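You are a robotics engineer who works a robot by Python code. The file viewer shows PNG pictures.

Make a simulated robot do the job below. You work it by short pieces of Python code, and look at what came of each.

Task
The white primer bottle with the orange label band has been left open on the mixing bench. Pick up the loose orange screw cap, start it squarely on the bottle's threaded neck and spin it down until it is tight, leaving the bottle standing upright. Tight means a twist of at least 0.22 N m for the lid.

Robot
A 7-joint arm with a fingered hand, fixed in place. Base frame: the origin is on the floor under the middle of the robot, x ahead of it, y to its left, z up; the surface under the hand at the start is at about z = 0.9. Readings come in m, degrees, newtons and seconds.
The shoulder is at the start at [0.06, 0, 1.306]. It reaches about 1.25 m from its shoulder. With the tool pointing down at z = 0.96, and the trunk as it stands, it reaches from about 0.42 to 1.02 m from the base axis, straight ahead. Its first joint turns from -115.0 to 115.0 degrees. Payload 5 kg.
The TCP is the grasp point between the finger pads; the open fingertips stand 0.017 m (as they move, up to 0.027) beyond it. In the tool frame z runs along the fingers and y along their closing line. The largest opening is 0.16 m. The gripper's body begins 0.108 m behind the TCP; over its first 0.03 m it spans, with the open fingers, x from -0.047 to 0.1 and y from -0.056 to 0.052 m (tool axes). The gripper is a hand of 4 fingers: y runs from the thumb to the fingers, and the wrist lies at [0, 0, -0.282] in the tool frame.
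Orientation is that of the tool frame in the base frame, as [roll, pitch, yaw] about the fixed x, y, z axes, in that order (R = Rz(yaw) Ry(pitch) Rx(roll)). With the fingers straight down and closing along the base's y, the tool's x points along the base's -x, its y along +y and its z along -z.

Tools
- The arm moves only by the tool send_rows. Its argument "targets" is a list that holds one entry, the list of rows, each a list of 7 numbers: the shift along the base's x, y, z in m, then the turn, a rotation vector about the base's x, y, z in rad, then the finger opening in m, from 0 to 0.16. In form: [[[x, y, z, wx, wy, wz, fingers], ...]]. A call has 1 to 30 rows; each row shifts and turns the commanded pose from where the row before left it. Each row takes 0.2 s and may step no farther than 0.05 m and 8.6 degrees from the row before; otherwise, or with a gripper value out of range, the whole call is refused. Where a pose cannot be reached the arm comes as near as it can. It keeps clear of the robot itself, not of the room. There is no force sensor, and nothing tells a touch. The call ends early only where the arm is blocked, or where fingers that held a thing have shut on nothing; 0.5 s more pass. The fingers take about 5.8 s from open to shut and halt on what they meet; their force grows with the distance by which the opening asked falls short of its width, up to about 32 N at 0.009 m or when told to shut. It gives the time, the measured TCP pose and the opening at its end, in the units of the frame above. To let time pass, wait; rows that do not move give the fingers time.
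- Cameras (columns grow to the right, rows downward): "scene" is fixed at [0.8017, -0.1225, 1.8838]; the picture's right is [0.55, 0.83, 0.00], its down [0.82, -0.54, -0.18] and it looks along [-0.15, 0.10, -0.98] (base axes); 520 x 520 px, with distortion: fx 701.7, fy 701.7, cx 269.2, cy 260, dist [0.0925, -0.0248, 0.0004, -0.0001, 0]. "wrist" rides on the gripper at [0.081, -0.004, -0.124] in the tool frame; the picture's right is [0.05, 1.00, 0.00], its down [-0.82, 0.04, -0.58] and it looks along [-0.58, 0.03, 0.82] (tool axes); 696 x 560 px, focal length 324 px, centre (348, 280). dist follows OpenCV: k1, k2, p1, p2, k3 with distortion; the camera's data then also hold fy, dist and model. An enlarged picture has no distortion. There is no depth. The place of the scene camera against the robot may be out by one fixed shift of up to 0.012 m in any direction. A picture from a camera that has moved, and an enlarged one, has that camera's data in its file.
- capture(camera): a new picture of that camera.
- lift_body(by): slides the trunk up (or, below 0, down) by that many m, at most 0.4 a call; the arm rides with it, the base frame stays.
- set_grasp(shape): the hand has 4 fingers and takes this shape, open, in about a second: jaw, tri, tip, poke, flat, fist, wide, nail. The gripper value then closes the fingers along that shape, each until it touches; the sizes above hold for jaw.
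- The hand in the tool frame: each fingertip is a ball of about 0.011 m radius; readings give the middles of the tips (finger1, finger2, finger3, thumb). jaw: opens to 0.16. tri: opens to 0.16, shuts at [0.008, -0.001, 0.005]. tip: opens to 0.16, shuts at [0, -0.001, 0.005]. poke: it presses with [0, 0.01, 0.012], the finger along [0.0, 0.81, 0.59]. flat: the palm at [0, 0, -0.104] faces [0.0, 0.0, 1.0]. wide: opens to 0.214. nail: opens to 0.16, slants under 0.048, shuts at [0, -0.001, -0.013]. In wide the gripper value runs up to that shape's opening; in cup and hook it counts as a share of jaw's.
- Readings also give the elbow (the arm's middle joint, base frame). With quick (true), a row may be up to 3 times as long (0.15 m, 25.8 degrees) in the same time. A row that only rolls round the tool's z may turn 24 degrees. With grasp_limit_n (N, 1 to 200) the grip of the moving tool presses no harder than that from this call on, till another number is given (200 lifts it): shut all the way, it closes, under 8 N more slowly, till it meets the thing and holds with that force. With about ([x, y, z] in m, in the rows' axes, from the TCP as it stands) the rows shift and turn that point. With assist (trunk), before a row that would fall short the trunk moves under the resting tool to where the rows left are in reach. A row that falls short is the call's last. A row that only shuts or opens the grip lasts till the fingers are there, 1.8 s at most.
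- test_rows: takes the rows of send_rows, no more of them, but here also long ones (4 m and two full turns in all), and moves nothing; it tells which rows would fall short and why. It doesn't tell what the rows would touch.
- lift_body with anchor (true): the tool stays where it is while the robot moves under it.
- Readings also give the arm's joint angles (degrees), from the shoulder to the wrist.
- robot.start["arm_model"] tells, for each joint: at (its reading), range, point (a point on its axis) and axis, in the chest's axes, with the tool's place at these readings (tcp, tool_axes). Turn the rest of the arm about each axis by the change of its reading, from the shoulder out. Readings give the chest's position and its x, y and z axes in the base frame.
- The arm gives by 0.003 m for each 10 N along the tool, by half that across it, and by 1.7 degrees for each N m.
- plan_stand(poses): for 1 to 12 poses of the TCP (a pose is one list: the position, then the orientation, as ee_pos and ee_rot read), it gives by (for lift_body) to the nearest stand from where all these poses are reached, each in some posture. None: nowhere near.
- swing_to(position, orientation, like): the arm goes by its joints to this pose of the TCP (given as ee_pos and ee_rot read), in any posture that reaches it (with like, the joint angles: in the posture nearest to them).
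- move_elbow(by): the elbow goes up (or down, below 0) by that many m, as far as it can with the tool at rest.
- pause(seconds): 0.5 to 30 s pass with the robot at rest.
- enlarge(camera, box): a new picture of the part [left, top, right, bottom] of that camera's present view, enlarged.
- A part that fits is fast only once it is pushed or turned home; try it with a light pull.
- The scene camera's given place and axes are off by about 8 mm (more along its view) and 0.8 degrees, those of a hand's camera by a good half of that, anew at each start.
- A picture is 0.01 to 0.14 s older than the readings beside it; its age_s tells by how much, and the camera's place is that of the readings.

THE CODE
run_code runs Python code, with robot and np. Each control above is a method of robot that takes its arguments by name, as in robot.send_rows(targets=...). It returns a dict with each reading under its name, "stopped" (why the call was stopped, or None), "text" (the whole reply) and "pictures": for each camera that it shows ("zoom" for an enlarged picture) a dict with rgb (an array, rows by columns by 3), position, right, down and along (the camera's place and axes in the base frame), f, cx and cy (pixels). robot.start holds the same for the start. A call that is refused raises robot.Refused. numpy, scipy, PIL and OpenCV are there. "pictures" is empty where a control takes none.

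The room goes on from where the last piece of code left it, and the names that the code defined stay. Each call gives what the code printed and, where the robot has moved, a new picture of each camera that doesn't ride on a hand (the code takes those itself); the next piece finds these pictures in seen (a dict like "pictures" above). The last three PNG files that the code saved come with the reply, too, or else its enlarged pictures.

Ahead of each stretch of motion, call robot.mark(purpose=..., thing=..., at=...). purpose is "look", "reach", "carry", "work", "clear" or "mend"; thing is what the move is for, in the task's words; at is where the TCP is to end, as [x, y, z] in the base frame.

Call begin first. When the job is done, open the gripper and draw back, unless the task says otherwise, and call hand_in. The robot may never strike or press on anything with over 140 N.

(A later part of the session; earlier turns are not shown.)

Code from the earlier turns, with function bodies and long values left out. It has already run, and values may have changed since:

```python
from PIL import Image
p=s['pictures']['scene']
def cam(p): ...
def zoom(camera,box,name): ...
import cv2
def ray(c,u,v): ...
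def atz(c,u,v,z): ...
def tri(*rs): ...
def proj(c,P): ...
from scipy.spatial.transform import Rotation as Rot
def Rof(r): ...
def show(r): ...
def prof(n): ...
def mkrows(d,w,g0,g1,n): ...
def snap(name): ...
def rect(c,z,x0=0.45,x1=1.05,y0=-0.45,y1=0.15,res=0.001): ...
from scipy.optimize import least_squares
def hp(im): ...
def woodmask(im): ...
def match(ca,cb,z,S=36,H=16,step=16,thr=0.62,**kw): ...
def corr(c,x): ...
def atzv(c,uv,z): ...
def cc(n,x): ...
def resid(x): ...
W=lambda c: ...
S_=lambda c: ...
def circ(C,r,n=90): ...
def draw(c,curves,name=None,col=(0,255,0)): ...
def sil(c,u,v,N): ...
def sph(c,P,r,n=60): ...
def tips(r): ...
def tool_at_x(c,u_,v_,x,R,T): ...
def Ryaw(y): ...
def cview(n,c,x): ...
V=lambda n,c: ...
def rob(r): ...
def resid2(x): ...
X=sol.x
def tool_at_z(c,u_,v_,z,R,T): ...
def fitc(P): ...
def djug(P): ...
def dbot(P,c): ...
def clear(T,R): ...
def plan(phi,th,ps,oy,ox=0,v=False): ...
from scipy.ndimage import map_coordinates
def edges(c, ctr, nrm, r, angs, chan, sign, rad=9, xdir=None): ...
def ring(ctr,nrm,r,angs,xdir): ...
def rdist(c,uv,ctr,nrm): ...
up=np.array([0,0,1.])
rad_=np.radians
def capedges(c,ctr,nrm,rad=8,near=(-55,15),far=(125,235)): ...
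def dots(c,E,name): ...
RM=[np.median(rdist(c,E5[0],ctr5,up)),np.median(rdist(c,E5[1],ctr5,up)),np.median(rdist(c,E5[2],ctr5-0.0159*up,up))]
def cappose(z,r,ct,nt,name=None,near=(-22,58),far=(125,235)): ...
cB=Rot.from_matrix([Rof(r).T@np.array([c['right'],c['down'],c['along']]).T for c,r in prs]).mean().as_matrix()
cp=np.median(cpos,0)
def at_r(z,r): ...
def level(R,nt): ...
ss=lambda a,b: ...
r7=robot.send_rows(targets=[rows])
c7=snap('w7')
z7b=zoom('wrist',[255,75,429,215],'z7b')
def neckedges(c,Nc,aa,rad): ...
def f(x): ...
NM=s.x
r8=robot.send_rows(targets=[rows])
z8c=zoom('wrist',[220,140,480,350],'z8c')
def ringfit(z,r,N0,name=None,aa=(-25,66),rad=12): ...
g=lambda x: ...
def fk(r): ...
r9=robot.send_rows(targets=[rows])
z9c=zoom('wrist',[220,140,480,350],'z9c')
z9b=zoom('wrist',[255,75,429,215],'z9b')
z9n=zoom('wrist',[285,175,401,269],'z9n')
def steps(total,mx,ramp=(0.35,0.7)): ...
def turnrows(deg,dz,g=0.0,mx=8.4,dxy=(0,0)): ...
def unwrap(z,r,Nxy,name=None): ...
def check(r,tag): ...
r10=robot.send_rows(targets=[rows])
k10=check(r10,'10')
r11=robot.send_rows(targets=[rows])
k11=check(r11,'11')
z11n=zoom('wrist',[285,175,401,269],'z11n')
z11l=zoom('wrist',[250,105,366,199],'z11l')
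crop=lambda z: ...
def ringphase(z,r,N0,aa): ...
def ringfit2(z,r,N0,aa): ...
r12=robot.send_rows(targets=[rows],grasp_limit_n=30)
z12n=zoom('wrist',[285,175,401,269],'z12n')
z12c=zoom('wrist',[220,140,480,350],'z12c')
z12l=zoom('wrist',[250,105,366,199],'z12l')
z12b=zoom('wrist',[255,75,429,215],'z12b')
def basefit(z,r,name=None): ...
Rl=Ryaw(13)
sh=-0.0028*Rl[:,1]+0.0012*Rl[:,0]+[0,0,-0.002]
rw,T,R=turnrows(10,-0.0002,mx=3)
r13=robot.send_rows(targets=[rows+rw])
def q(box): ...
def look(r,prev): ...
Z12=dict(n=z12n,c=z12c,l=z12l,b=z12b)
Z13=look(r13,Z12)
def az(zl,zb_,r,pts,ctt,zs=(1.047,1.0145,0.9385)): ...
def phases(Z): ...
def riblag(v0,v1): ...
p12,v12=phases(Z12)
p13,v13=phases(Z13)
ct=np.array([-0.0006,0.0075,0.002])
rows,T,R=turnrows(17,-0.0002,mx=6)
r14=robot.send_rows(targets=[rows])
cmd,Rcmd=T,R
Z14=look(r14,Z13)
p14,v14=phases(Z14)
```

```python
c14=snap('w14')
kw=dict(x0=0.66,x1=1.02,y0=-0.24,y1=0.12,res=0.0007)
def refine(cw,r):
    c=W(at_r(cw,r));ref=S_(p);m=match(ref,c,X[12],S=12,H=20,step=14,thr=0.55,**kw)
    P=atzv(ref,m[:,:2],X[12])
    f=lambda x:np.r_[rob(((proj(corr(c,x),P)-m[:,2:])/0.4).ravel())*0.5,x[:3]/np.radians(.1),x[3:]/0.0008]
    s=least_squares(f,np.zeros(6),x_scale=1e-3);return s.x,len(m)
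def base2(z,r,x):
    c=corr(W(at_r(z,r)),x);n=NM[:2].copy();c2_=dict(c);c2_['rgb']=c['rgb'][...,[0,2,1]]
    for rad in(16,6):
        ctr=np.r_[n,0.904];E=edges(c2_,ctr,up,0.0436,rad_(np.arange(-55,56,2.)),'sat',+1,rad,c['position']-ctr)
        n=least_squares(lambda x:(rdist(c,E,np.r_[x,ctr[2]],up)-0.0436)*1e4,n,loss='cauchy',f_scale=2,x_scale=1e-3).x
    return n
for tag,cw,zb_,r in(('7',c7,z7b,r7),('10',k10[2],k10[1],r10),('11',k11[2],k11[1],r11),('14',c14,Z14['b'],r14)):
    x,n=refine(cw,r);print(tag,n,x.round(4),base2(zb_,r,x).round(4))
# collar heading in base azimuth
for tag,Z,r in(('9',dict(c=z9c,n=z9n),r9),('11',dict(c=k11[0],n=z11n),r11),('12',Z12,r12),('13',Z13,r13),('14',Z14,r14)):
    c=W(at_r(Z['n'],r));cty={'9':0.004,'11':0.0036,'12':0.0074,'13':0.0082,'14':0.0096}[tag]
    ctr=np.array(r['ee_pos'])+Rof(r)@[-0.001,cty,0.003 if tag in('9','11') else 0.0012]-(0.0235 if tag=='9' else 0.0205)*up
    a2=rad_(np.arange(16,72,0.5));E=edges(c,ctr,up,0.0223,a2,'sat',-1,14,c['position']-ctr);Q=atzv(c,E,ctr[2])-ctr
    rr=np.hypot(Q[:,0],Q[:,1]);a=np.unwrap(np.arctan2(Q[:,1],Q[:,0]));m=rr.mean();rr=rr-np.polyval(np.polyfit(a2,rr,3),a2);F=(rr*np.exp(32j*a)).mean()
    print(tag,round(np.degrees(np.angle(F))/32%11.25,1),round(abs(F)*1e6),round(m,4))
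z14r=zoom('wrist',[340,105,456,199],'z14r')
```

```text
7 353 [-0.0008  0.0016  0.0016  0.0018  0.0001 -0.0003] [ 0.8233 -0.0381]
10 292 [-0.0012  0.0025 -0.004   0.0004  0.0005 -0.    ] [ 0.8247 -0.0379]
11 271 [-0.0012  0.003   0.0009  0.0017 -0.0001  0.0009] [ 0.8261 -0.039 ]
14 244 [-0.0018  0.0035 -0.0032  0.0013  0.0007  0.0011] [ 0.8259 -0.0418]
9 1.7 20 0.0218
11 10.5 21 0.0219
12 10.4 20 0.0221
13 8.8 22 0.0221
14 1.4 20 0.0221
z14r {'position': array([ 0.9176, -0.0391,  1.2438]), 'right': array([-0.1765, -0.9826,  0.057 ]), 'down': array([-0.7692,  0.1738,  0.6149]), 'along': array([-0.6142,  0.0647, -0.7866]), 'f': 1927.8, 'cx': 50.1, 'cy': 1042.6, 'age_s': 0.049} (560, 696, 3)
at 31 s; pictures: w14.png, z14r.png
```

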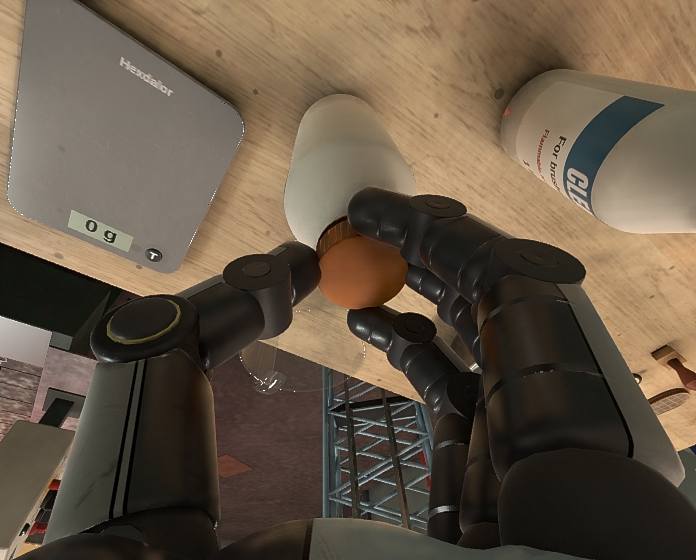

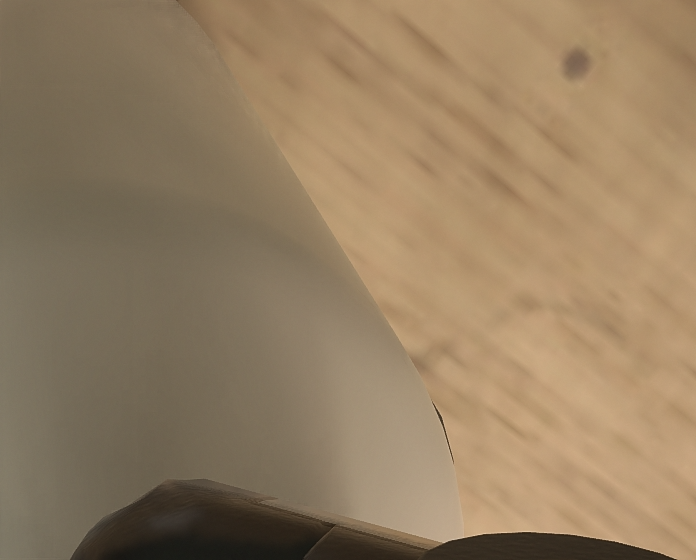

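```python
ct=np.array([-0.0012,0.0096,0.0015])
print(az(z14r,Z14['b'],r14,[(431,400)],ct))
sh=np.array([0,0,-0.003]);rows=mkrows(sh,[0,0,0],0,0,2);cmd=cmd+sh
rw,T,R=turnrows(5.5,0,mx=2)
robot.mark(purpose='work',thing='orange screw cap',at=T.tolist())
r15=robot.send_rows(targets=[rows+rw]);cmd,Rcmd=T,R
Z15=look(r15,Z14);p15,v15=phases(Z15);print(p14,p15,riblag(v14,v15))
```

```text
[(-71.8, 0.0437)]
stopped None
clock 32.6
ee_pos [0.8301, -0.0299, 1.1242]
ee_rot [176.6, 2.3, -19.4]
finger_gap 0.0286
fingertips [[0.0297, 0.0122, 0.0024], [-0.0001, 0.0406, 0.0081], [-0.0292, 0.0143, 0.0018], [0.0001, -0.0177, 0.0006]]
joint angles [-19.2, 49.8, -34.7, 79.4, 26.1, 62.5, 90.3]
chest position [-0.0006, 0.0007, 1.3064]
cmd [ 0.8289 -0.0297  1.1122] [177.3    2.99 -19.59] (array([ 0.83094414, -0.03205839,  1.12292998]), array([176.51570754,   2.42315865, -19.44503575]))
base [ 0.8266 -0.0408] 0.2 lean tool [-1.5 -1.8]
{'ctr': array([-0.0015,  0.0096]), 'collar': np.float64(2.0), 'amp': 21, 'rm': np.float64(22.3)} {'ctr': array([-0.0036,  0.0121]), 'collar': np.float64(1.1), 'amp': 20, 'rm': np.float64(23.44)} 2.5
at 33 s; pictures: scene, a.png, b.png, c.png
```

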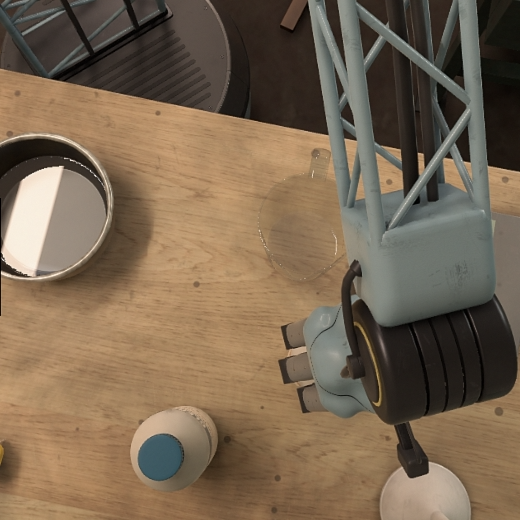

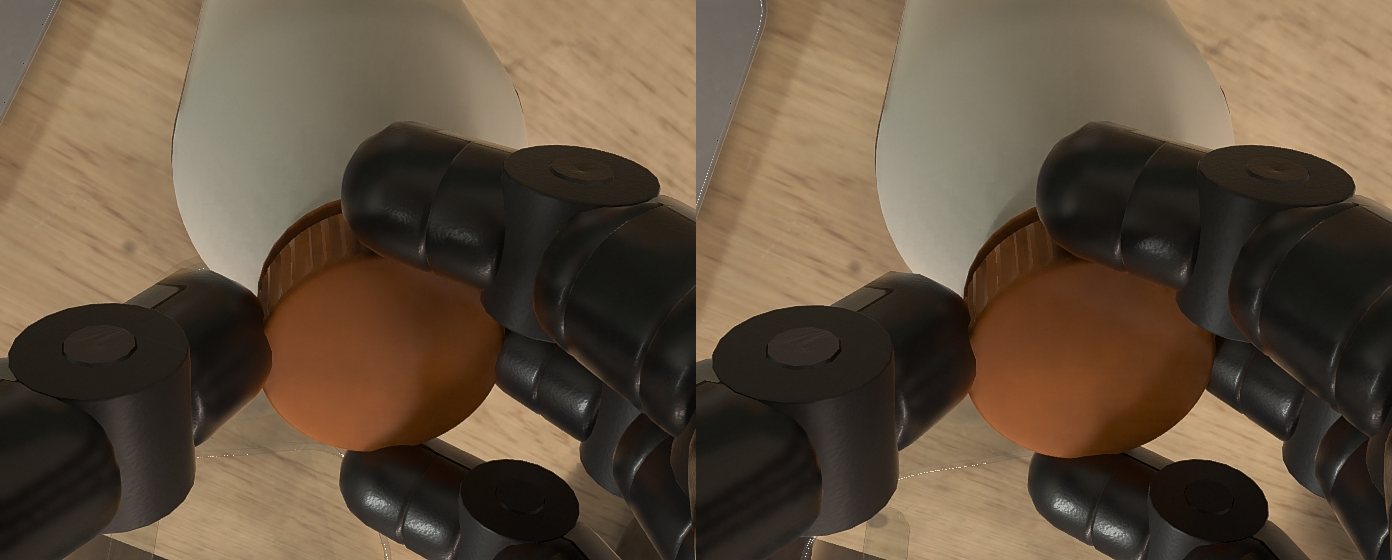

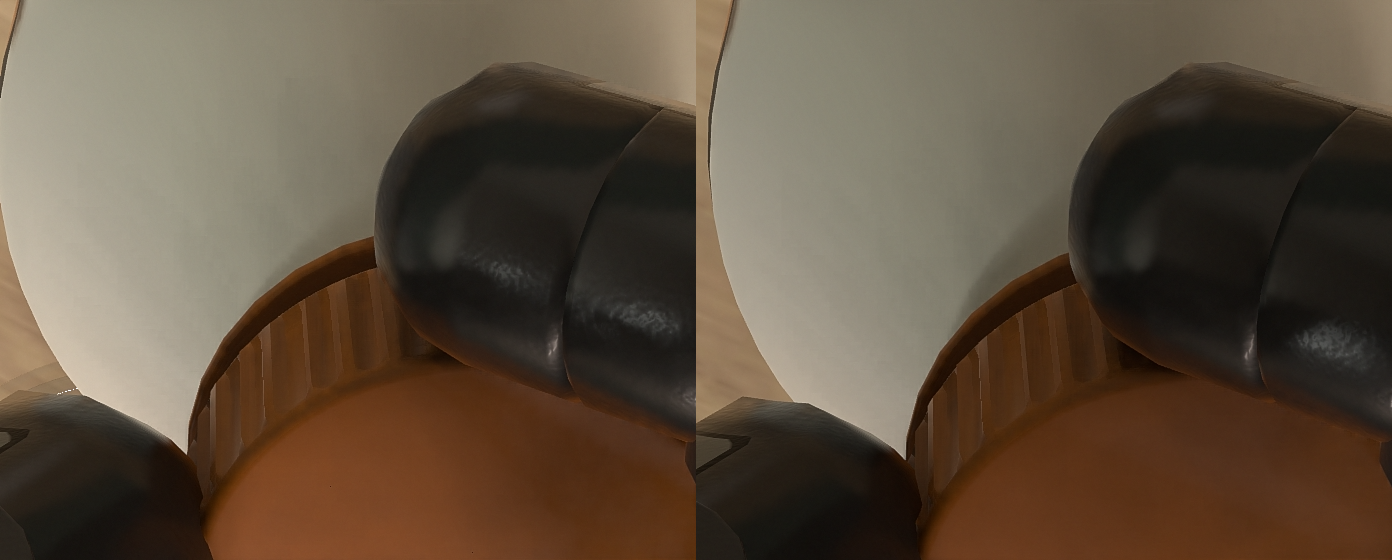

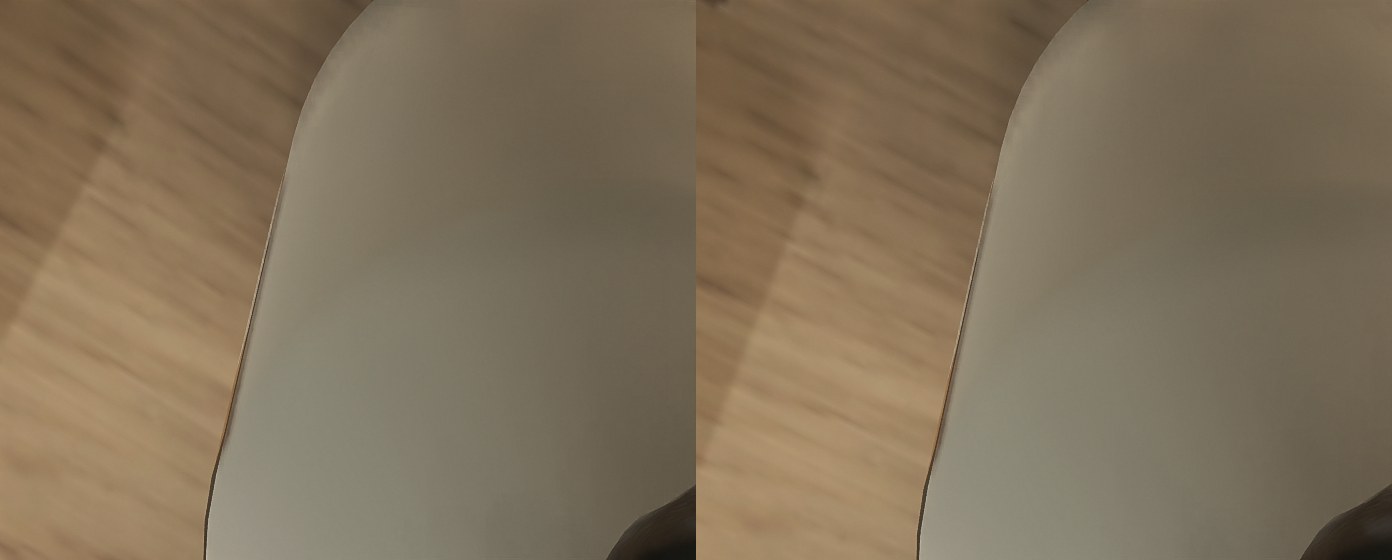

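```python
def campose(z):
    B=np.array([z['right'],z['down'],z['along']]).T@cB.T;return Rot.from_matrix(B).as_matrix(),z['position']-B@cp
for tag,z,r,y,cz in(('8',z8c,r8,-92.09,1.1449),('9',z9c,r9,-92.09,1.1269),('10',k10[0],r10,-172.09,1.1266),('11',k11[0],r11,12.91,1.1246),('11b',z11n,r11,12.91,1.1246),('12',z12c,r12,12.91,1.1176),('12b',z12b,r12,12.91,1.1176),('13',Z13['b'],r13,2.91,1.1154),('14',Z14['b'],r14,-14.09,1.1152),('14b',z14r,r14,-14.09,1.1152),('15',Z15['b'],r15,-19.59,1.1122)):
    Rc=Rot.from_euler('xyz',[177.3,2.99,y],degrees=True).as_matrix();B,T=campose(z)
    print(tag,np.degrees(Rot.from_matrix(B@Rc.T).as_rotvec()).round(2),np.degrees(Rot.from_matrix(Rof(r)@Rc.T).as_rotvec()).round(2),'dz',round((T[2]+r['ee_pos'][2]+fk(r)[0][2])/3-cz,4))
def strip(Z,zt):
    c=W(at_r(Z['c'],r13));ctr=np.array(r13['ee_pos'])+Rof(r13)@[-0.001,zt[0],zt[1]];xd=c['position']-ctr
    for rad in(10,5):
        E=edges(c,ctr,up,0.0216,rad_(np.arange(112,178,2.)),'sat',-1,rad,xd)
        ctr[:2]=least_squares(lambda x:(rdist(c,E,np.r_[x,ctr[2]],up)-RM[0])*1e4,ctr[:2],loss='soft_l1',x_scale=1e-3).x
    c=W(at_r(Z['n'],r13));xd=Rof(r13)[:,0];a=rad_(np.arange(10,90,0.1))
    uv=np.array([proj(c,ring(ctr-dz*up,up,0.0217,a,xd)) for dz in np.arange(0,0.026,0.0002)]).astype(np.float32)
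    im=cv2.remap(Z['n']['rgb'],uv[...,0],uv[...,1],cv2.INTER_CUBIC);im=np.clip(im*1.9,0,255).astype(np.uint8)
    a2=rad_(np.arange(22,78,0.5));cc_=ctr-0.0205*up
    E=edges(c,cc_,up,NM[5],a2,'sat',-1,14,xd);Q=atzv(c,E,cc_[2])-cc_;rr=np.hypot(Q[:,0],Q[:,1]);m=rr.mean()
    rr=rr-np.polyval(np.polyfit(a2,rr,3),a2);ph=np.degrees(np.angle((rr*np.exp(32j*a2)).mean()))/32%11.25
    for k in range(9): cv2.line(im,(int((ph+11.25*k-10)*10),85),(int((ph+11.25*k-10)*10),130),(0,255,0),1)
    print(round(ph,1),round(m,4),(Rof(r13).T@(ctr-r13['ee_pos'])).round(4));return im
Image.fromarray(np.vstack([strip(Z,zt) for Z,zt in((dict(c=k11[0],n=z11n),(0.0036,0.0032)),(Z12,(0.0074,0.0012)),(Z13,(0.0082,0.001)),(Z14,(0.0096,0.0008)),(Z15,(0.012,-0.0012)))])).save('a.png')
```

```text
8 [-0.07  0.03  0.07] [-0.09  0.    0.09] dz 0.002
9 [-0.16  0.1   0.08] [-0.09  0.    0.09] dz 0.0054
10 [ 0.12 -0.53  0.42] [ 0.16 -0.39  0.4 ] dz 0.0045
11 [-0.01 -0.33  0.28] [ 0.09 -0.38  0.39] dz 0.0047
11b [-0.01 -0.33  0.28] [ 0.09 -0.38  0.39] dz 0.0047
12 [-0.48 -0.47  0.45] [-0.45 -0.71  0.32] dz 0.0086
12b [-0.48 -0.47  0.45] [-0.45 -0.71  0.32] dz 0.0086
13 [-1.   -0.4   0.55] [-1.08 -0.45  0.44] dz 0.0108
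14 [-0.79 -0.16  0.85] [-0.94 -0.07  0.83] dz 0.0105
14b [-0.79 -0.16  0.85] [-0.94 -0.07  0.83] dz 0.0105
15 [-0.89 -0.18  0.2 ] [-0.89 -0.42  0.22] dz 0.0114
8.1 0.022 [-0.001   0.0039  0.0032]
8.1 0.022 [-0.0009  0.0074  0.0012]
5.5 0.0221 [-0.0008  0.0082  0.001 ]
2.6 0.0222 [-0.001   0.0096  0.0008]
4.4 0.0227 [-0.0012  0.012  -0.0012]
at 33 s; pictures: a.png
```

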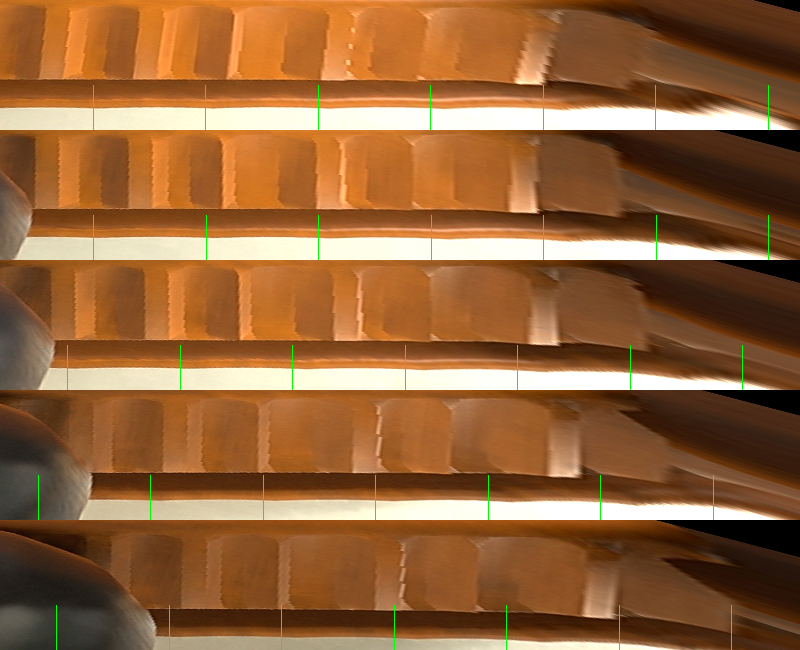

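```python
ct=np.array([-0.0012,0.012,-0.001])
Rl=Ryaw(-19.6)
sh=0.0018*Rl[:,0]-0.0014*Rl[:,1];rows=mkrows(sh,[0,0,0],0,0,2);cmd=cmd+sh
rw,T,R=turnrows(3.0,0,mx=1.5)
robot.mark(purpose='work',thing='orange screw cap',at=T.tolist())
r16=robot.send_rows(targets=[rows+rw]);cmd,Rcmd=T,R
Z16=look(r16,Z15)
def lag(Z,r):
    B,T=campose(Z['b']);print('lag',np.degrees(Rot.from_matrix(B@Rcmd.T).as_rotvec()).round(2),np.degrees(Rot.from_matrix(Rof(r)@Rcmd.T).as_rotvec()).round(2),'dz',round((T[2]+r['ee_pos'][2]+fk(r)[0][2])/3-cmd[2],4))
lag(Z16,r16)
Image.fromarray(np.vstack([strip(Z,zt) for Z,zt in((Z14,(0.0096,0.0008)),(Z15,(0.012,-0.0018)),(Z16,(0.0125,-0.002)))])).save('b.png')
```

```text
stopped None
clock 34.2
ee_pos [0.8326, -0.0302, 1.1231]
ee_rot [176.6, 2.8, -21.8]
finger_gap 0.0286
fingertips [[0.0297, 0.0122, 0.0024], [-0.0003, 0.0413, 0.008], [-0.0292, 0.0143, 0.0018], [-0.0004, -0.0177, -0.0004]]
joint angles [-19.2, 50.4, -35.0, 78.6, 26.7, 63.4, 92.6]
chest position [-0.0011, 0.0007, 1.3065]
cmd [ 0.8317 -0.0293  1.1122] [177.3    2.99 -22.59] (array([ 0.83277577, -0.03022484,  1.12150345]), array([176.54174134,   2.79997788, -21.92965913]))
base [ 0.8272 -0.0407] 0.4 lean tool [0.  0.1]
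lag [-0.93  0.22  0.75] [-0.72  0.09  0.82] dz 0.0103
2.6 0.0222 [-0.001   0.0096  0.0008]
4.8 0.0226 [-0.0007  0.012  -0.0018]
8.8 0.0229 [-0.0015  0.0133 -0.0019]
at 34 s; pictures: scene, a.png, c.png, b.png
```

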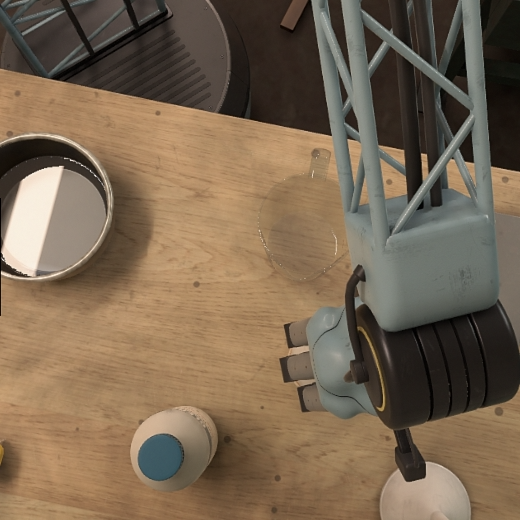

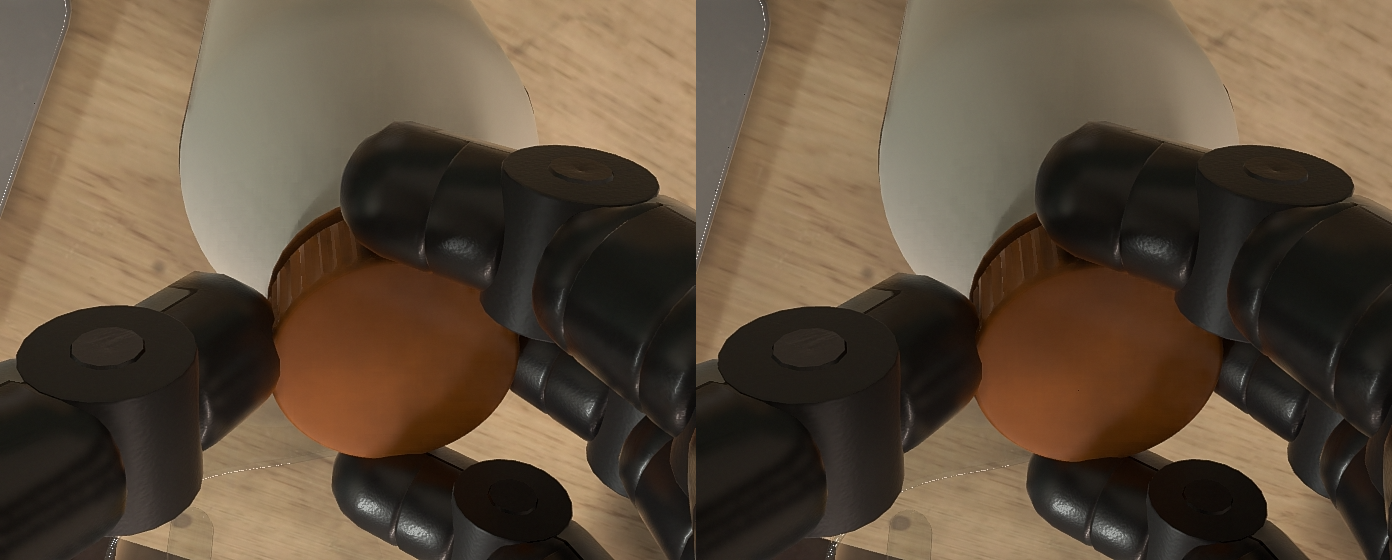

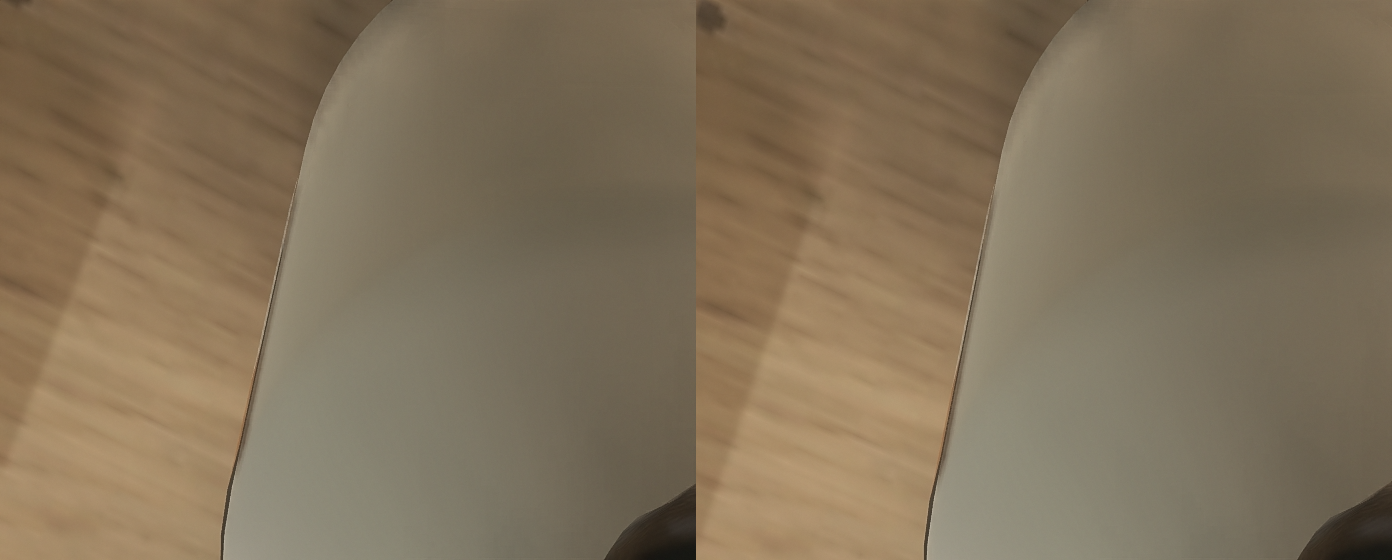

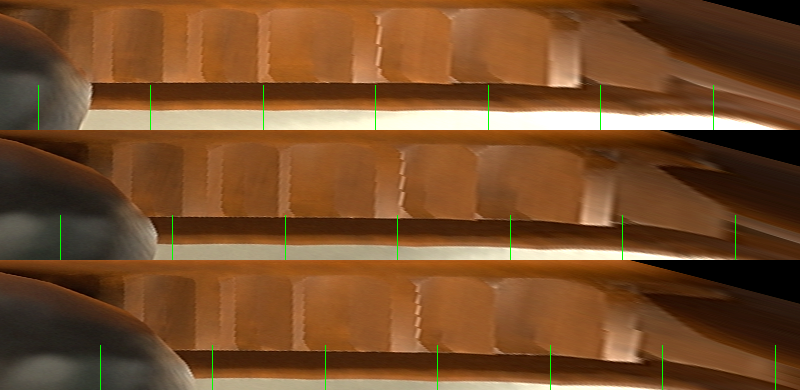

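```python
ct=np.array([-0.0012,0.0131,-0.002])
Rl=Ryaw(-22.6)
sh=0.0003*Rl[:,0]-0.0013*Rl[:,1]+[0,0,-0.0005]
rw,T,R=turnrows(6.0,sh[2],mx=2,dxy=sh[:2])
robot.mark(purpose='work',thing='orange screw cap',at=T.tolist())
r17=robot.send_rows(targets=[rw]);cmd,Rcmd=T,R
Z17=look(r17,Z16);lag(Z17,r17)
def strip2(Z,y0):
    # cap centre in 3D from far top edge + near bottom edge
    R_=Rof(r13);T_=np.array(r13['ee_pos']);c=W(at_r(Z['c'],r13));cn=W(at_r(Z['n'],r13));ctr=T_+R_@[-0.001,y0[0],y0[1]];xd=R_[:,0]
    for rad in(8,4):
        E=edges(c,ctr,up,0.0216,rad_(np.r_[np.arange(120,186,2.),np.arange(215,235,2.)]),'sat',-1,rad,xd)
        a2=rad_(np.arange(33,80,0.5));E2=edges(cn,ctr-0.0205*up,up,0.0221,a2,'sat',-1,rad*2,xd)
        ctr=least_squares(lambda x:np.r_[rdist(c,E,x,up)-RM[0],rdist(cn,E2[::3],x-0.0205*up,up)-0.0221,(R_.T@(x-T_)-[0,0,y0[1]])[2]*0.3]*1e4,ctr,loss='soft_l1',x_scale=1e-3).x
    a=rad_(np.arange(10,90,0.1))
    uv=np.array([proj(cn,ring(ctr-dz*up,up,0.0217,a,xd)) for dz in np.arange(0,0.026,0.0002)]).astype(np.float32)
    im=cv2.remap(Z['n']['rgb'],uv[...,0],uv[...,1],cv2.INTER_CUBIC);im=np.clip(im*1.9,0,255).astype(np.uint8)
    cc_=ctr-0.0205*up;E=edges(cn,cc_,up,0.0221,a2,'lum',+1,6,xd);Q=atzv(cn,E,cc_[2])-cc_;rr=np.hypot(Q[:,0],Q[:,1])
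    aa=np.arctan2(Q[:,1],Q[:,0])-np.arctan2(xd[1],xd[0]);t=aa-aa.mean()
    co=np.linalg.lstsq(np.c_[np.cos(32*aa),np.sin(32*aa),t**0,t,t*t],rr,rcond=None)[0];ph=np.degrees(np.arctan2(co[1],co[0]))/32%11.25
    for k in range(9): cv2.line(im,(int((ph+11.25*k-10)*10),85),(int((ph+11.25*k-10)*10),130),(0,255,0),1)
    print(round(ph,1),round(np.hypot(*co[:2])*1e6),(R_.T@(ctr-T_)).round(4));return im
Image.fromarray(np.vstack([strip2(Z,zt) for Z,zt in((Z13,(0.0082,0.001)),(Z14,(0.0096,0.0008)),(Z15,(0.0115,-0.0018)),(Z16,(0.0125,-0.0022)),(Z17,(0.0133,-0.0025)))])).save('b.png')
```

```text
stopped None
clock 35.5
ee_pos [0.8335, -0.0302, 1.1221]
ee_rot [176.7, 2.6, -28.1]
finger_gap 0.0282
fingertips [[0.0297, 0.0122, 0.0024], [-0.0003, 0.0413, 0.008], [-0.0292, 0.0143, 0.0018], [-0.0004, -0.0177, -0.0004]]
joint angles [-19.5, 50.9, -36.0, 78.1, 28.1, 64.0, 97.9]
chest position [-0.0008, 0.0003, 1.3065]
cmd [ 0.8336 -0.0289  1.1117] [177.3    2.99 -28.59] (array([ 0.83543478, -0.02964948,  1.12192884]), array([176.70769628,   2.55961966, -28.03290266]))
base [ 0.8274 -0.0413] 0.3 lean tool [-0.9  0.3]
lag [-0.66 -0.03  0.48] [-0.72 -0.06  0.52] dz 0.0105
5.3 41 [-0.0013  0.0081  0.0017]
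2.5 42 [-0.0011  0.0095  0.001 ]
3.5 45 [-0.0005  0.0116 -0.0016]
4.6 46 [-0.0007  0.0128 -0.0024]
5.6 47 [-0.0004  0.0129 -0.0026]
at 35 s; pictures: scene, a.png, c.png, b.png
```

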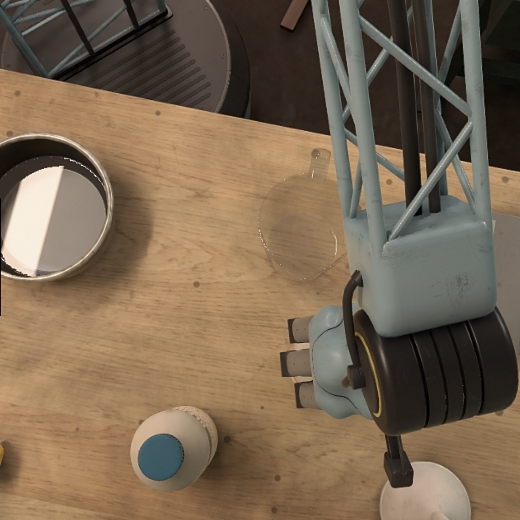

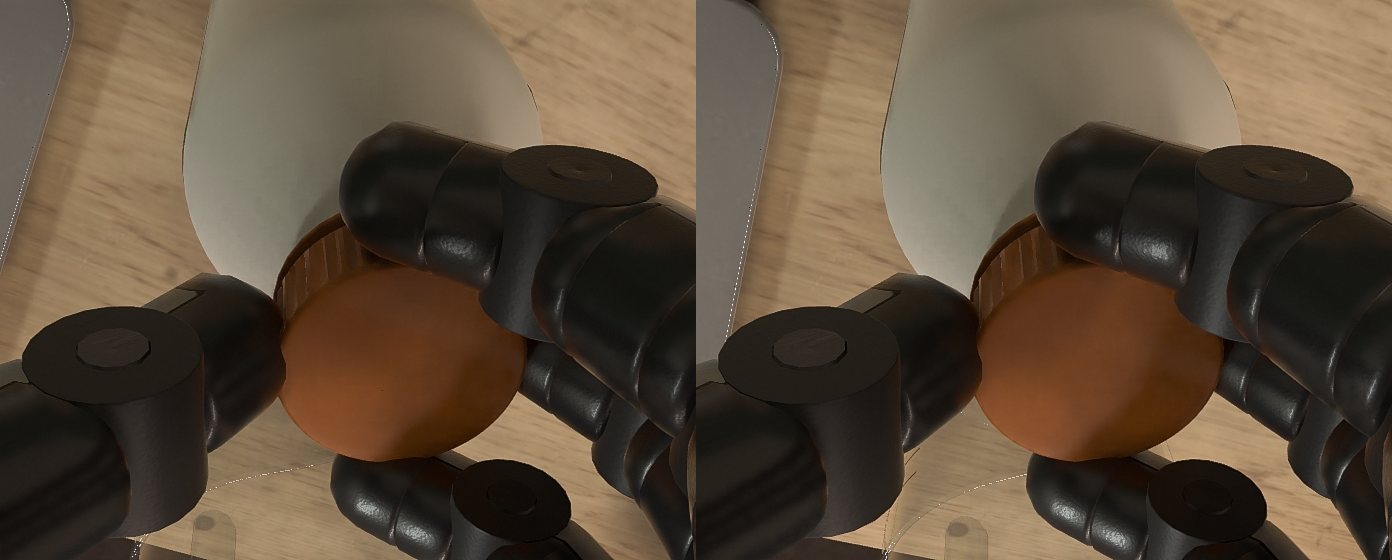

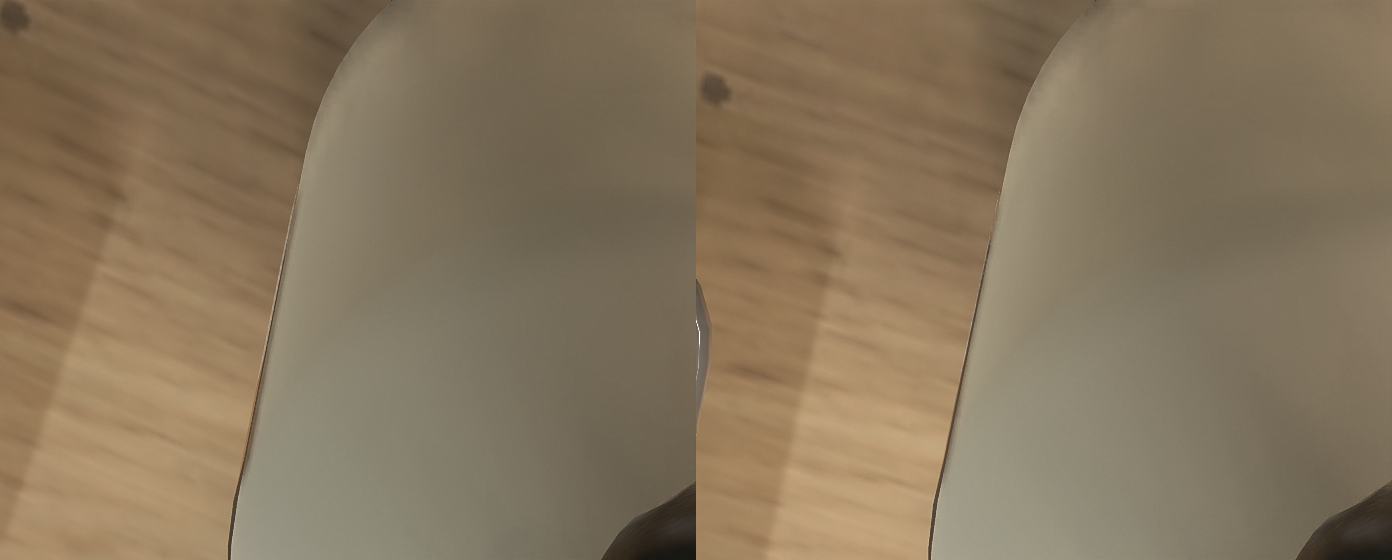

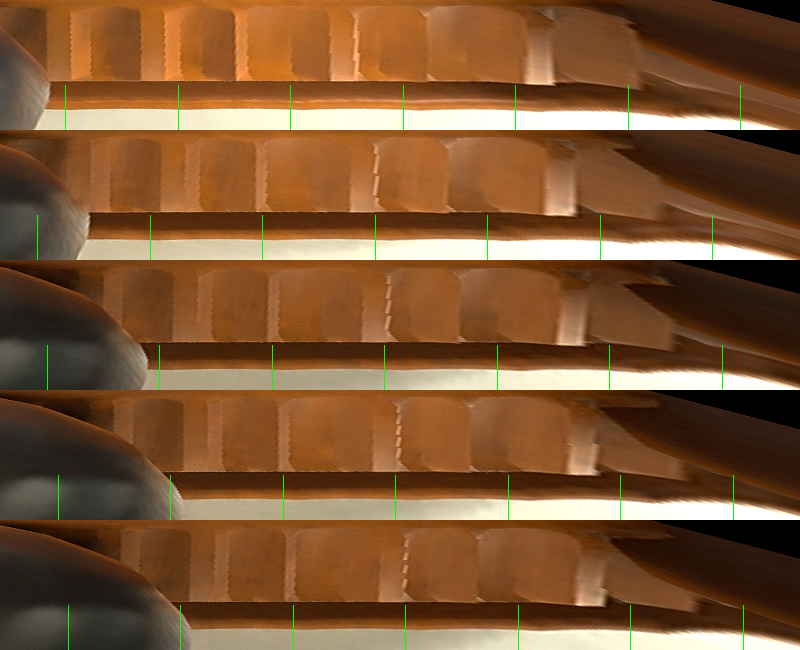

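```python
c17=snap('w17');x17,n=refine(c17,r17);print(n,x17.round(4))
# sharp bench mosaic from the present pose
tiles=[corr(W(at_r(q([l,t,l+174,t+140]),r17)),x17) for l in(130,255,380) for t in(0,100,180)]
kw2=dict(x0=0.70,x1=0.96,y0=-0.19,y1=0.11,res=0.0003)
mos=None
for t in tiles:
    A_,PP=rect(t,X[12],**kw2);ok=cv2.erode((A_.sum(-1)>0).astype(np.uint8),np.ones((7,7)))>0
    if mos is None: mos=np.zeros_like(A_)
    mos[ok]=A_[ok]
def woodok(im): return woodmask(im)&(cv2.erode((im.sum(-1)>0).astype(np.uint8),np.ones((25,25)))>0)
ha=hp(mos);ma=woodok(mos)
def match2(cb,S=22,H=28,step=18):
    B,_=rect(cb,X[12],**kw2);b=hp(B);mb=woodok(B);o=[]
    for i in range(S+H,B.shape[0]-S-H,step):
        for j in range(S+H,B.shape[1]-S-H,step):
            if ma[i-H-8:i+H+9,j-H-8:j+H+9].mean()<0.995 or mb[i-H-8:i+H+9,j-H-8:j+H+9].mean()<0.995: continue
            m=cv2.matchTemplate(b[i-H-S:i+H+S+1,j-H-S:j+H+S+1],ha[i-H:i+H+1,j-H:j+H+1],cv2.TM_CCOEFF_NORMED)
            k,l=np.unravel_index(m.argmax(),m.shape)
            if m[k,l]<0.8 or k in(0,2*S) or l in(0,2*S): continue
            g=np.array([m[k+1,l]-m[k-1,l],m[k,l+1]-m[k,l-1]])/2;hxy=(m[k+1,l+1]-m[k+1,l-1]-m[k-1,l+1]+m[k-1,l-1])/4
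            d=-np.linalg.solve([[m[k+1,l]-2*m[k,l]+m[k-1,l],hxy],[hxy,m[k,l+1]-2*m[k,l]+m[k,l-1]]],g)
            if np.abs(d).max()<1.5: o.append((*PP[i,j],*proj(cb,PP[i,j]+np.array([k-S+d[0],l-S+d[1],0])*0.0003)))
    return np.array(o).reshape(-1,5)
def state(Z,r,cty):
    x=np.zeros(6)
    for it in range(2):
        ms=[(W(at_r(Z[k],r)),match2(corr(W(at_r(Z[k],r)),x))) for k in'bc']
        f=lambda x:np.concatenate([rob(((proj(corr(c,x),m[:,:3])-m[:,3:])/0.2).ravel()) for c,m in ms]+[x[:3]/np.radians(.2),x[3:]/0.002])
        s=least_squares(f,x,x_scale=1e-3);x=s.x
    b=base2(Z['b'],r,x);c=corr(W(at_r(Z['c'],r)),x);ctr=np.array(r['ee_pos'])+Rof(r)@[-0.001,*cty];xd=Rof(r)[:,0]
    E=edges(W(at_r(Z['c'],r)),ctr,up,0.0216,rad_(np.r_[np.arange(120,182,2.)]),'sat',-1,7,xd)
    t=least_squares(lambda y:(rdist(c,E,np.r_[y,1.1245],up)-RM[0])*1e4,ctr[:2],loss='soft_l1',x_scale=1e-3).x
    return [len(m) for _,m in ms],np.median(np.abs(s.fun)).round(2),'base',(b*1e3).round(2),'lean',((t-b)*1e3).round(2)
for tag,Z,r,cty in(('11',dict(b=k11[1],c=k11[0]),r11,(0.0039,0.0032)),('12',Z12,r12,(0.0074,0.0012)),('13',Z13,r13,(0.0081,0.0012)),('14',Z14,r14,(0.0095,0.001)),('15',Z15,r15,(0.0116,-0.0012)),('16',Z16,r16,(0.0128,-0.0022)),('17',Z17,r17,(0.0129,-0.0022))):
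    print(tag,*state(Z,r,cty))
Image.fromarray(mos).save('a.png')
```

```text
292 [-0.0001  0.002  -0.      0.0016 -0.0001 -0.0007]
11 [42, 53] 0.32 base [826.04 -38.68] lean [-2.42  0.04]
12 [38, 51] 0.27 base [825.98 -39.3 ] lean [-2.   -1.68]
13 [49, 68] 0.36 base [826.26 -39.5 ] lean [-1.03  0.48]
14 [53, 114] 0.22 base [825.76 -41.76] lean [-1.17  0.57]
15 [51, 127] 0.29 base [825.18 -43.58] lean [-1.64  0.69]
16 [50, 123] 0.28 base [825.53 -43.45] lean [-1.53  0.49]
17 [69, 115] 0.32 base [826.88 -43.42] lean [-1.46  0.79]
at 35 s; pictures: w17.png, a.png
```

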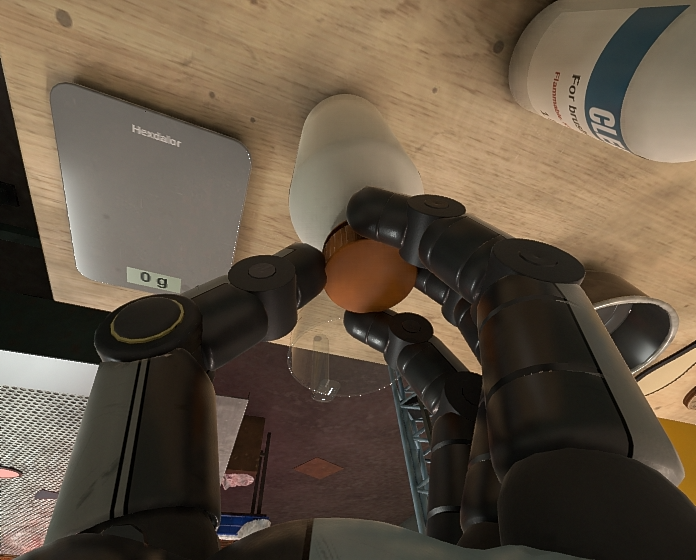

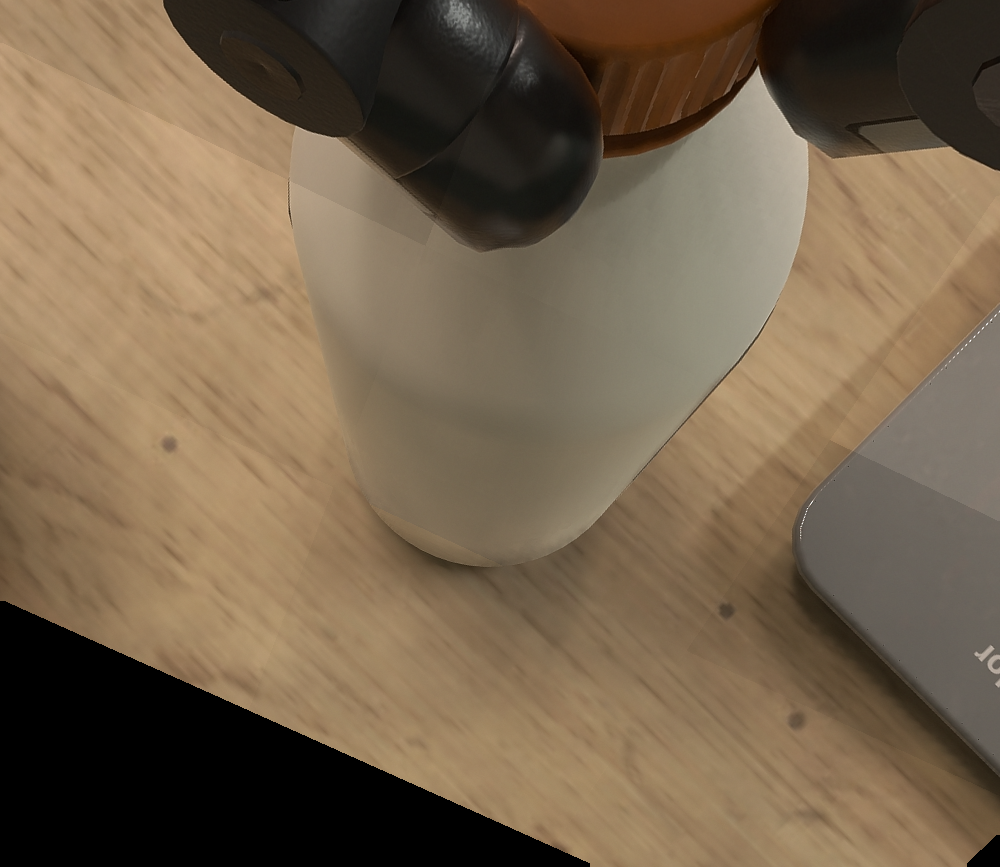

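```python
tgt=cmd.copy();tgt[2]=1.129
rows=mkrows(tgt-cmd,[0,0,0],0,0,5)
robot.mark(purpose='work',thing='orange screw cap',at=tgt.tolist())
r18=robot.send_rows(targets=[rows]);cmd=tgt
Z18=look(r18,Z17);lag(Z18,r18)
print(*state(Z18,r18,(0.0129,-0.0015)))
Image.fromarray(np.vstack([strip2(Z,zt) for Z,zt in((Z17,(0.0133,-0.0025)),(Z18,(0.0133,-0.0015)))])).save('b.png')
```

```text
stopped None
clock 36.9
ee_pos [0.8341, -0.029, 1.127]
ee_rot [177.4, 2.9, -28.5]
finger_gap 0.0257
fingertips [[0.0294, 0.0094, 0.0018], [-0.0002, 0.0429, 0.0084], [-0.0303, 0.0121, 0.0017], [-0.0005, -0.0169, 0.0002]]
joint angles [-19.3, 50.2, -35.8, 78.5, 28.4, 64.3, 98.0]
chest position [0.0009, 0.0005, 1.3056]
cmd [ 0.8336 -0.0289  1.129 ] [177.3    2.99 -28.59] (array([ 0.833034  , -0.02861415,  1.12754254]), array([177.40479687,   2.85288499, -28.51204424]))
base [ 0.8297 -0.0338] 0.4 lean tool [0.5 6.7]
lag [ 0.06 -0.12  0.03] [ 0.04 -0.13  0.08] dz -0.0019
[41, 79] 0.29 base [827.69 -35.53] lean [-9.74 -5.36]
5.6 47 [-0.0004  0.0129 -0.0026]
5.4 28 [ 0.003   0.0135 -0.004 ]
at 37 s; pictures: scene, a.png, c.png, b.png
```

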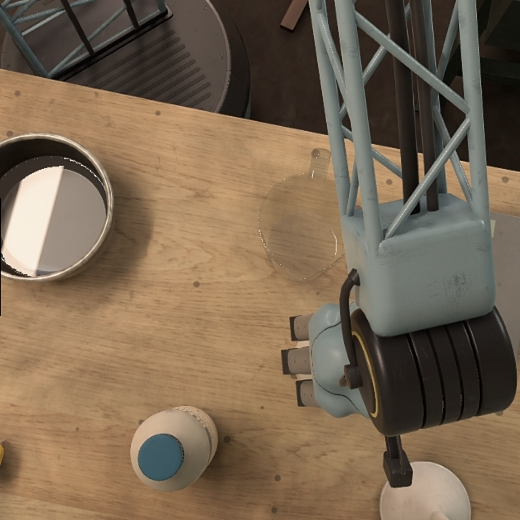

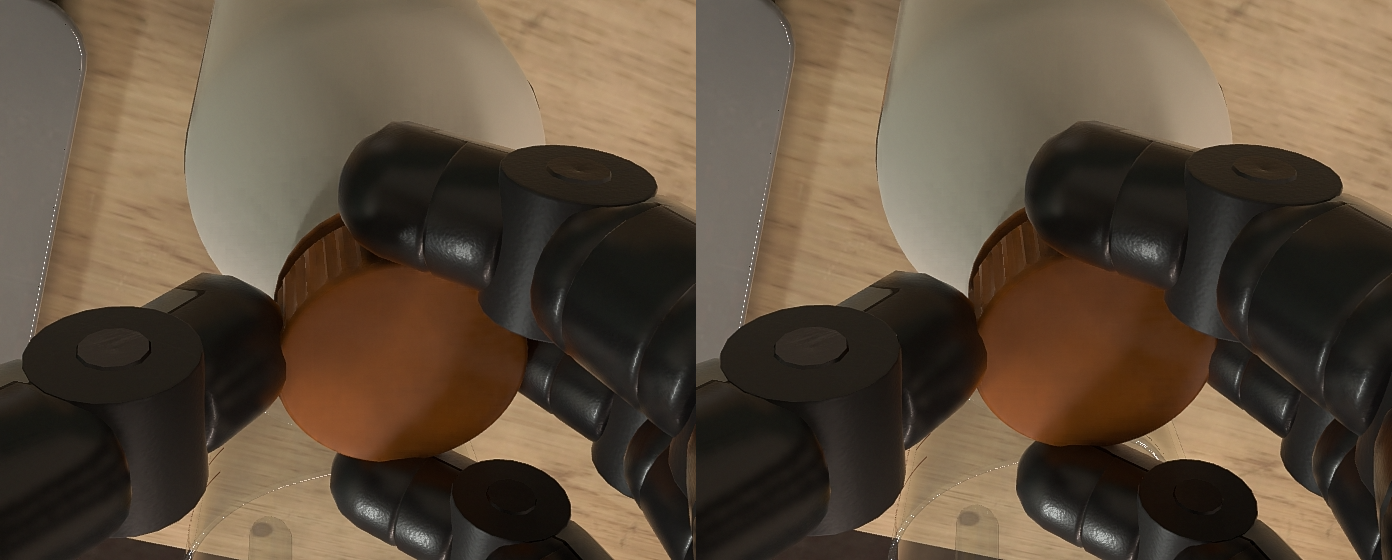

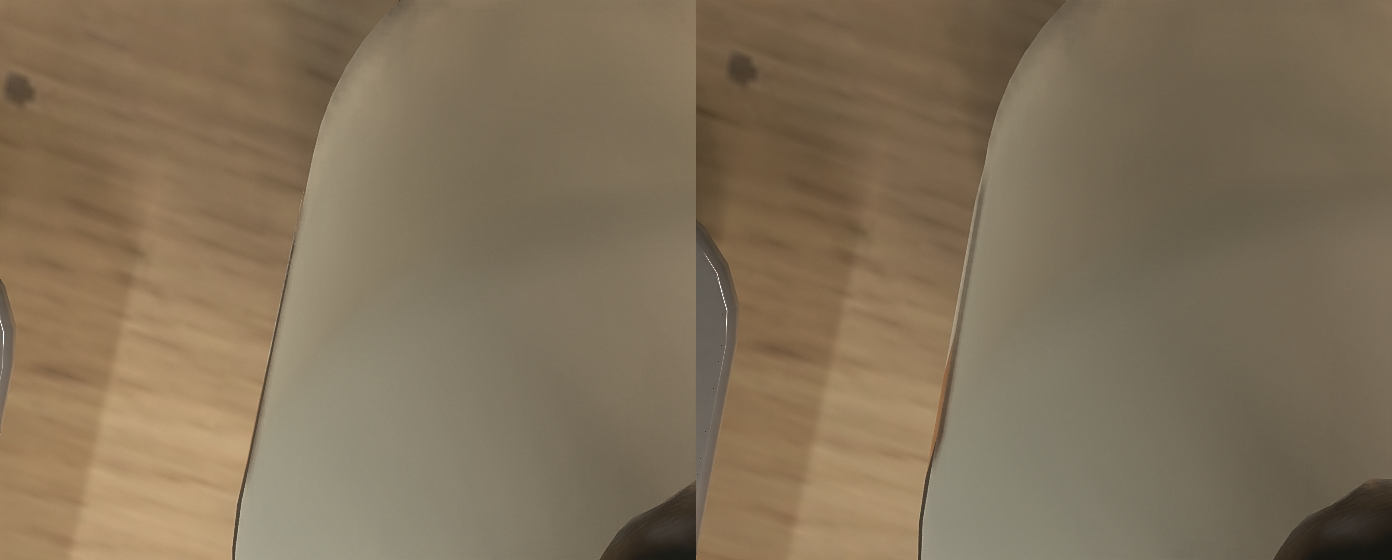

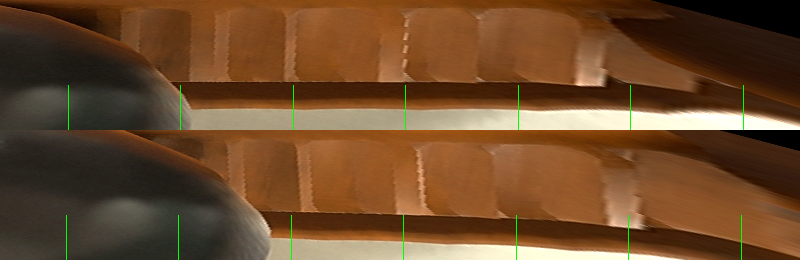

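```python
ct=np.array([-0.0005,0.013,0.0003])
n=7;t=np.linspace(0,1,n+1);sr=ss(0,0.75);sz=ss(0.55,1);st=ss(0,0.5)
P0=cmd+Rcmd@ct;T=cmd.copy();R=Rcmd.copy();rows=[]
for i in range(1,n+1):
    R2_=Rot.from_euler('z',22*sr[i],degrees=True).as_matrix()@Rcmd@Rot.from_euler('x',-1.6*st[i],degrees=True).as_matrix()
    T2_=P0+[0,0,-0.0065*sz[i]]-R2_@ct
    rows.append([*(T2_-T),*Rot.from_matrix(R2_@R.T).as_rotvec(),0.0]);T,R=T2_,R2_
robot.mark(purpose='carry',thing='white primer bottle',at=T.tolist())
r19=robot.send_rows(targets=[np.array(rows).tolist()]);cmd,Rcmd=T,R
Z19=look(r19,Z18);lag(Z19,r19)
print(*state(Z19,r19,(0.0133,0.0)))
Image.fromarray(np.vstack([strip2(Z,zt) for Z,zt in((Z17,(0.0133,-0.0025)),(Z18,(0.0125,0.0005)),(Z19,(0.0130,0.0)))])).save('b.png')
```

```text
stopped None
clock 38.7
ee_pos [0.8277, -0.027, 1.1262]
ee_rot [175.7, 2.9, -6.2]
finger_gap 0.0236
fingertips [[0.0304, 0.0087, 0.002], [-0.0002, 0.0429, 0.0084], [-0.0306, 0.0117, 0.0032], [-0.0005, -0.0169, 0.0002]]
joint angles [-19.5, 49.0, -33.5, 79.9, 23.4, 61.7, 79.4]
chest position [-0.0003, 0.0001, 1.3051]
cmd [ 0.8289 -0.0272  1.1221] [175.7    2.99  -6.59] (array([ 0.82878973, -0.02744841,  1.12601624]), array([175.76247508,   2.91958544,  -6.33717478]))
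base [ 0.8256 -0.0373] 0.3 lean tool [0.5 2.5]
lag [0.06 0.03 0.32] [-0.01 -0.09  0.39] dz 0.0038
[46, 91] 0.24 base [825.16 -38.56] lean [-1.21 -2.78]
5.6 47 [-0.0004  0.0129 -0.0026]
3.9 43 [-0.0002  0.0124  0.0012]
5.0 45 [-0.0004  0.013   0.001 ]
at 39 s; pictures: scene, a.png, c.png, b.png
```

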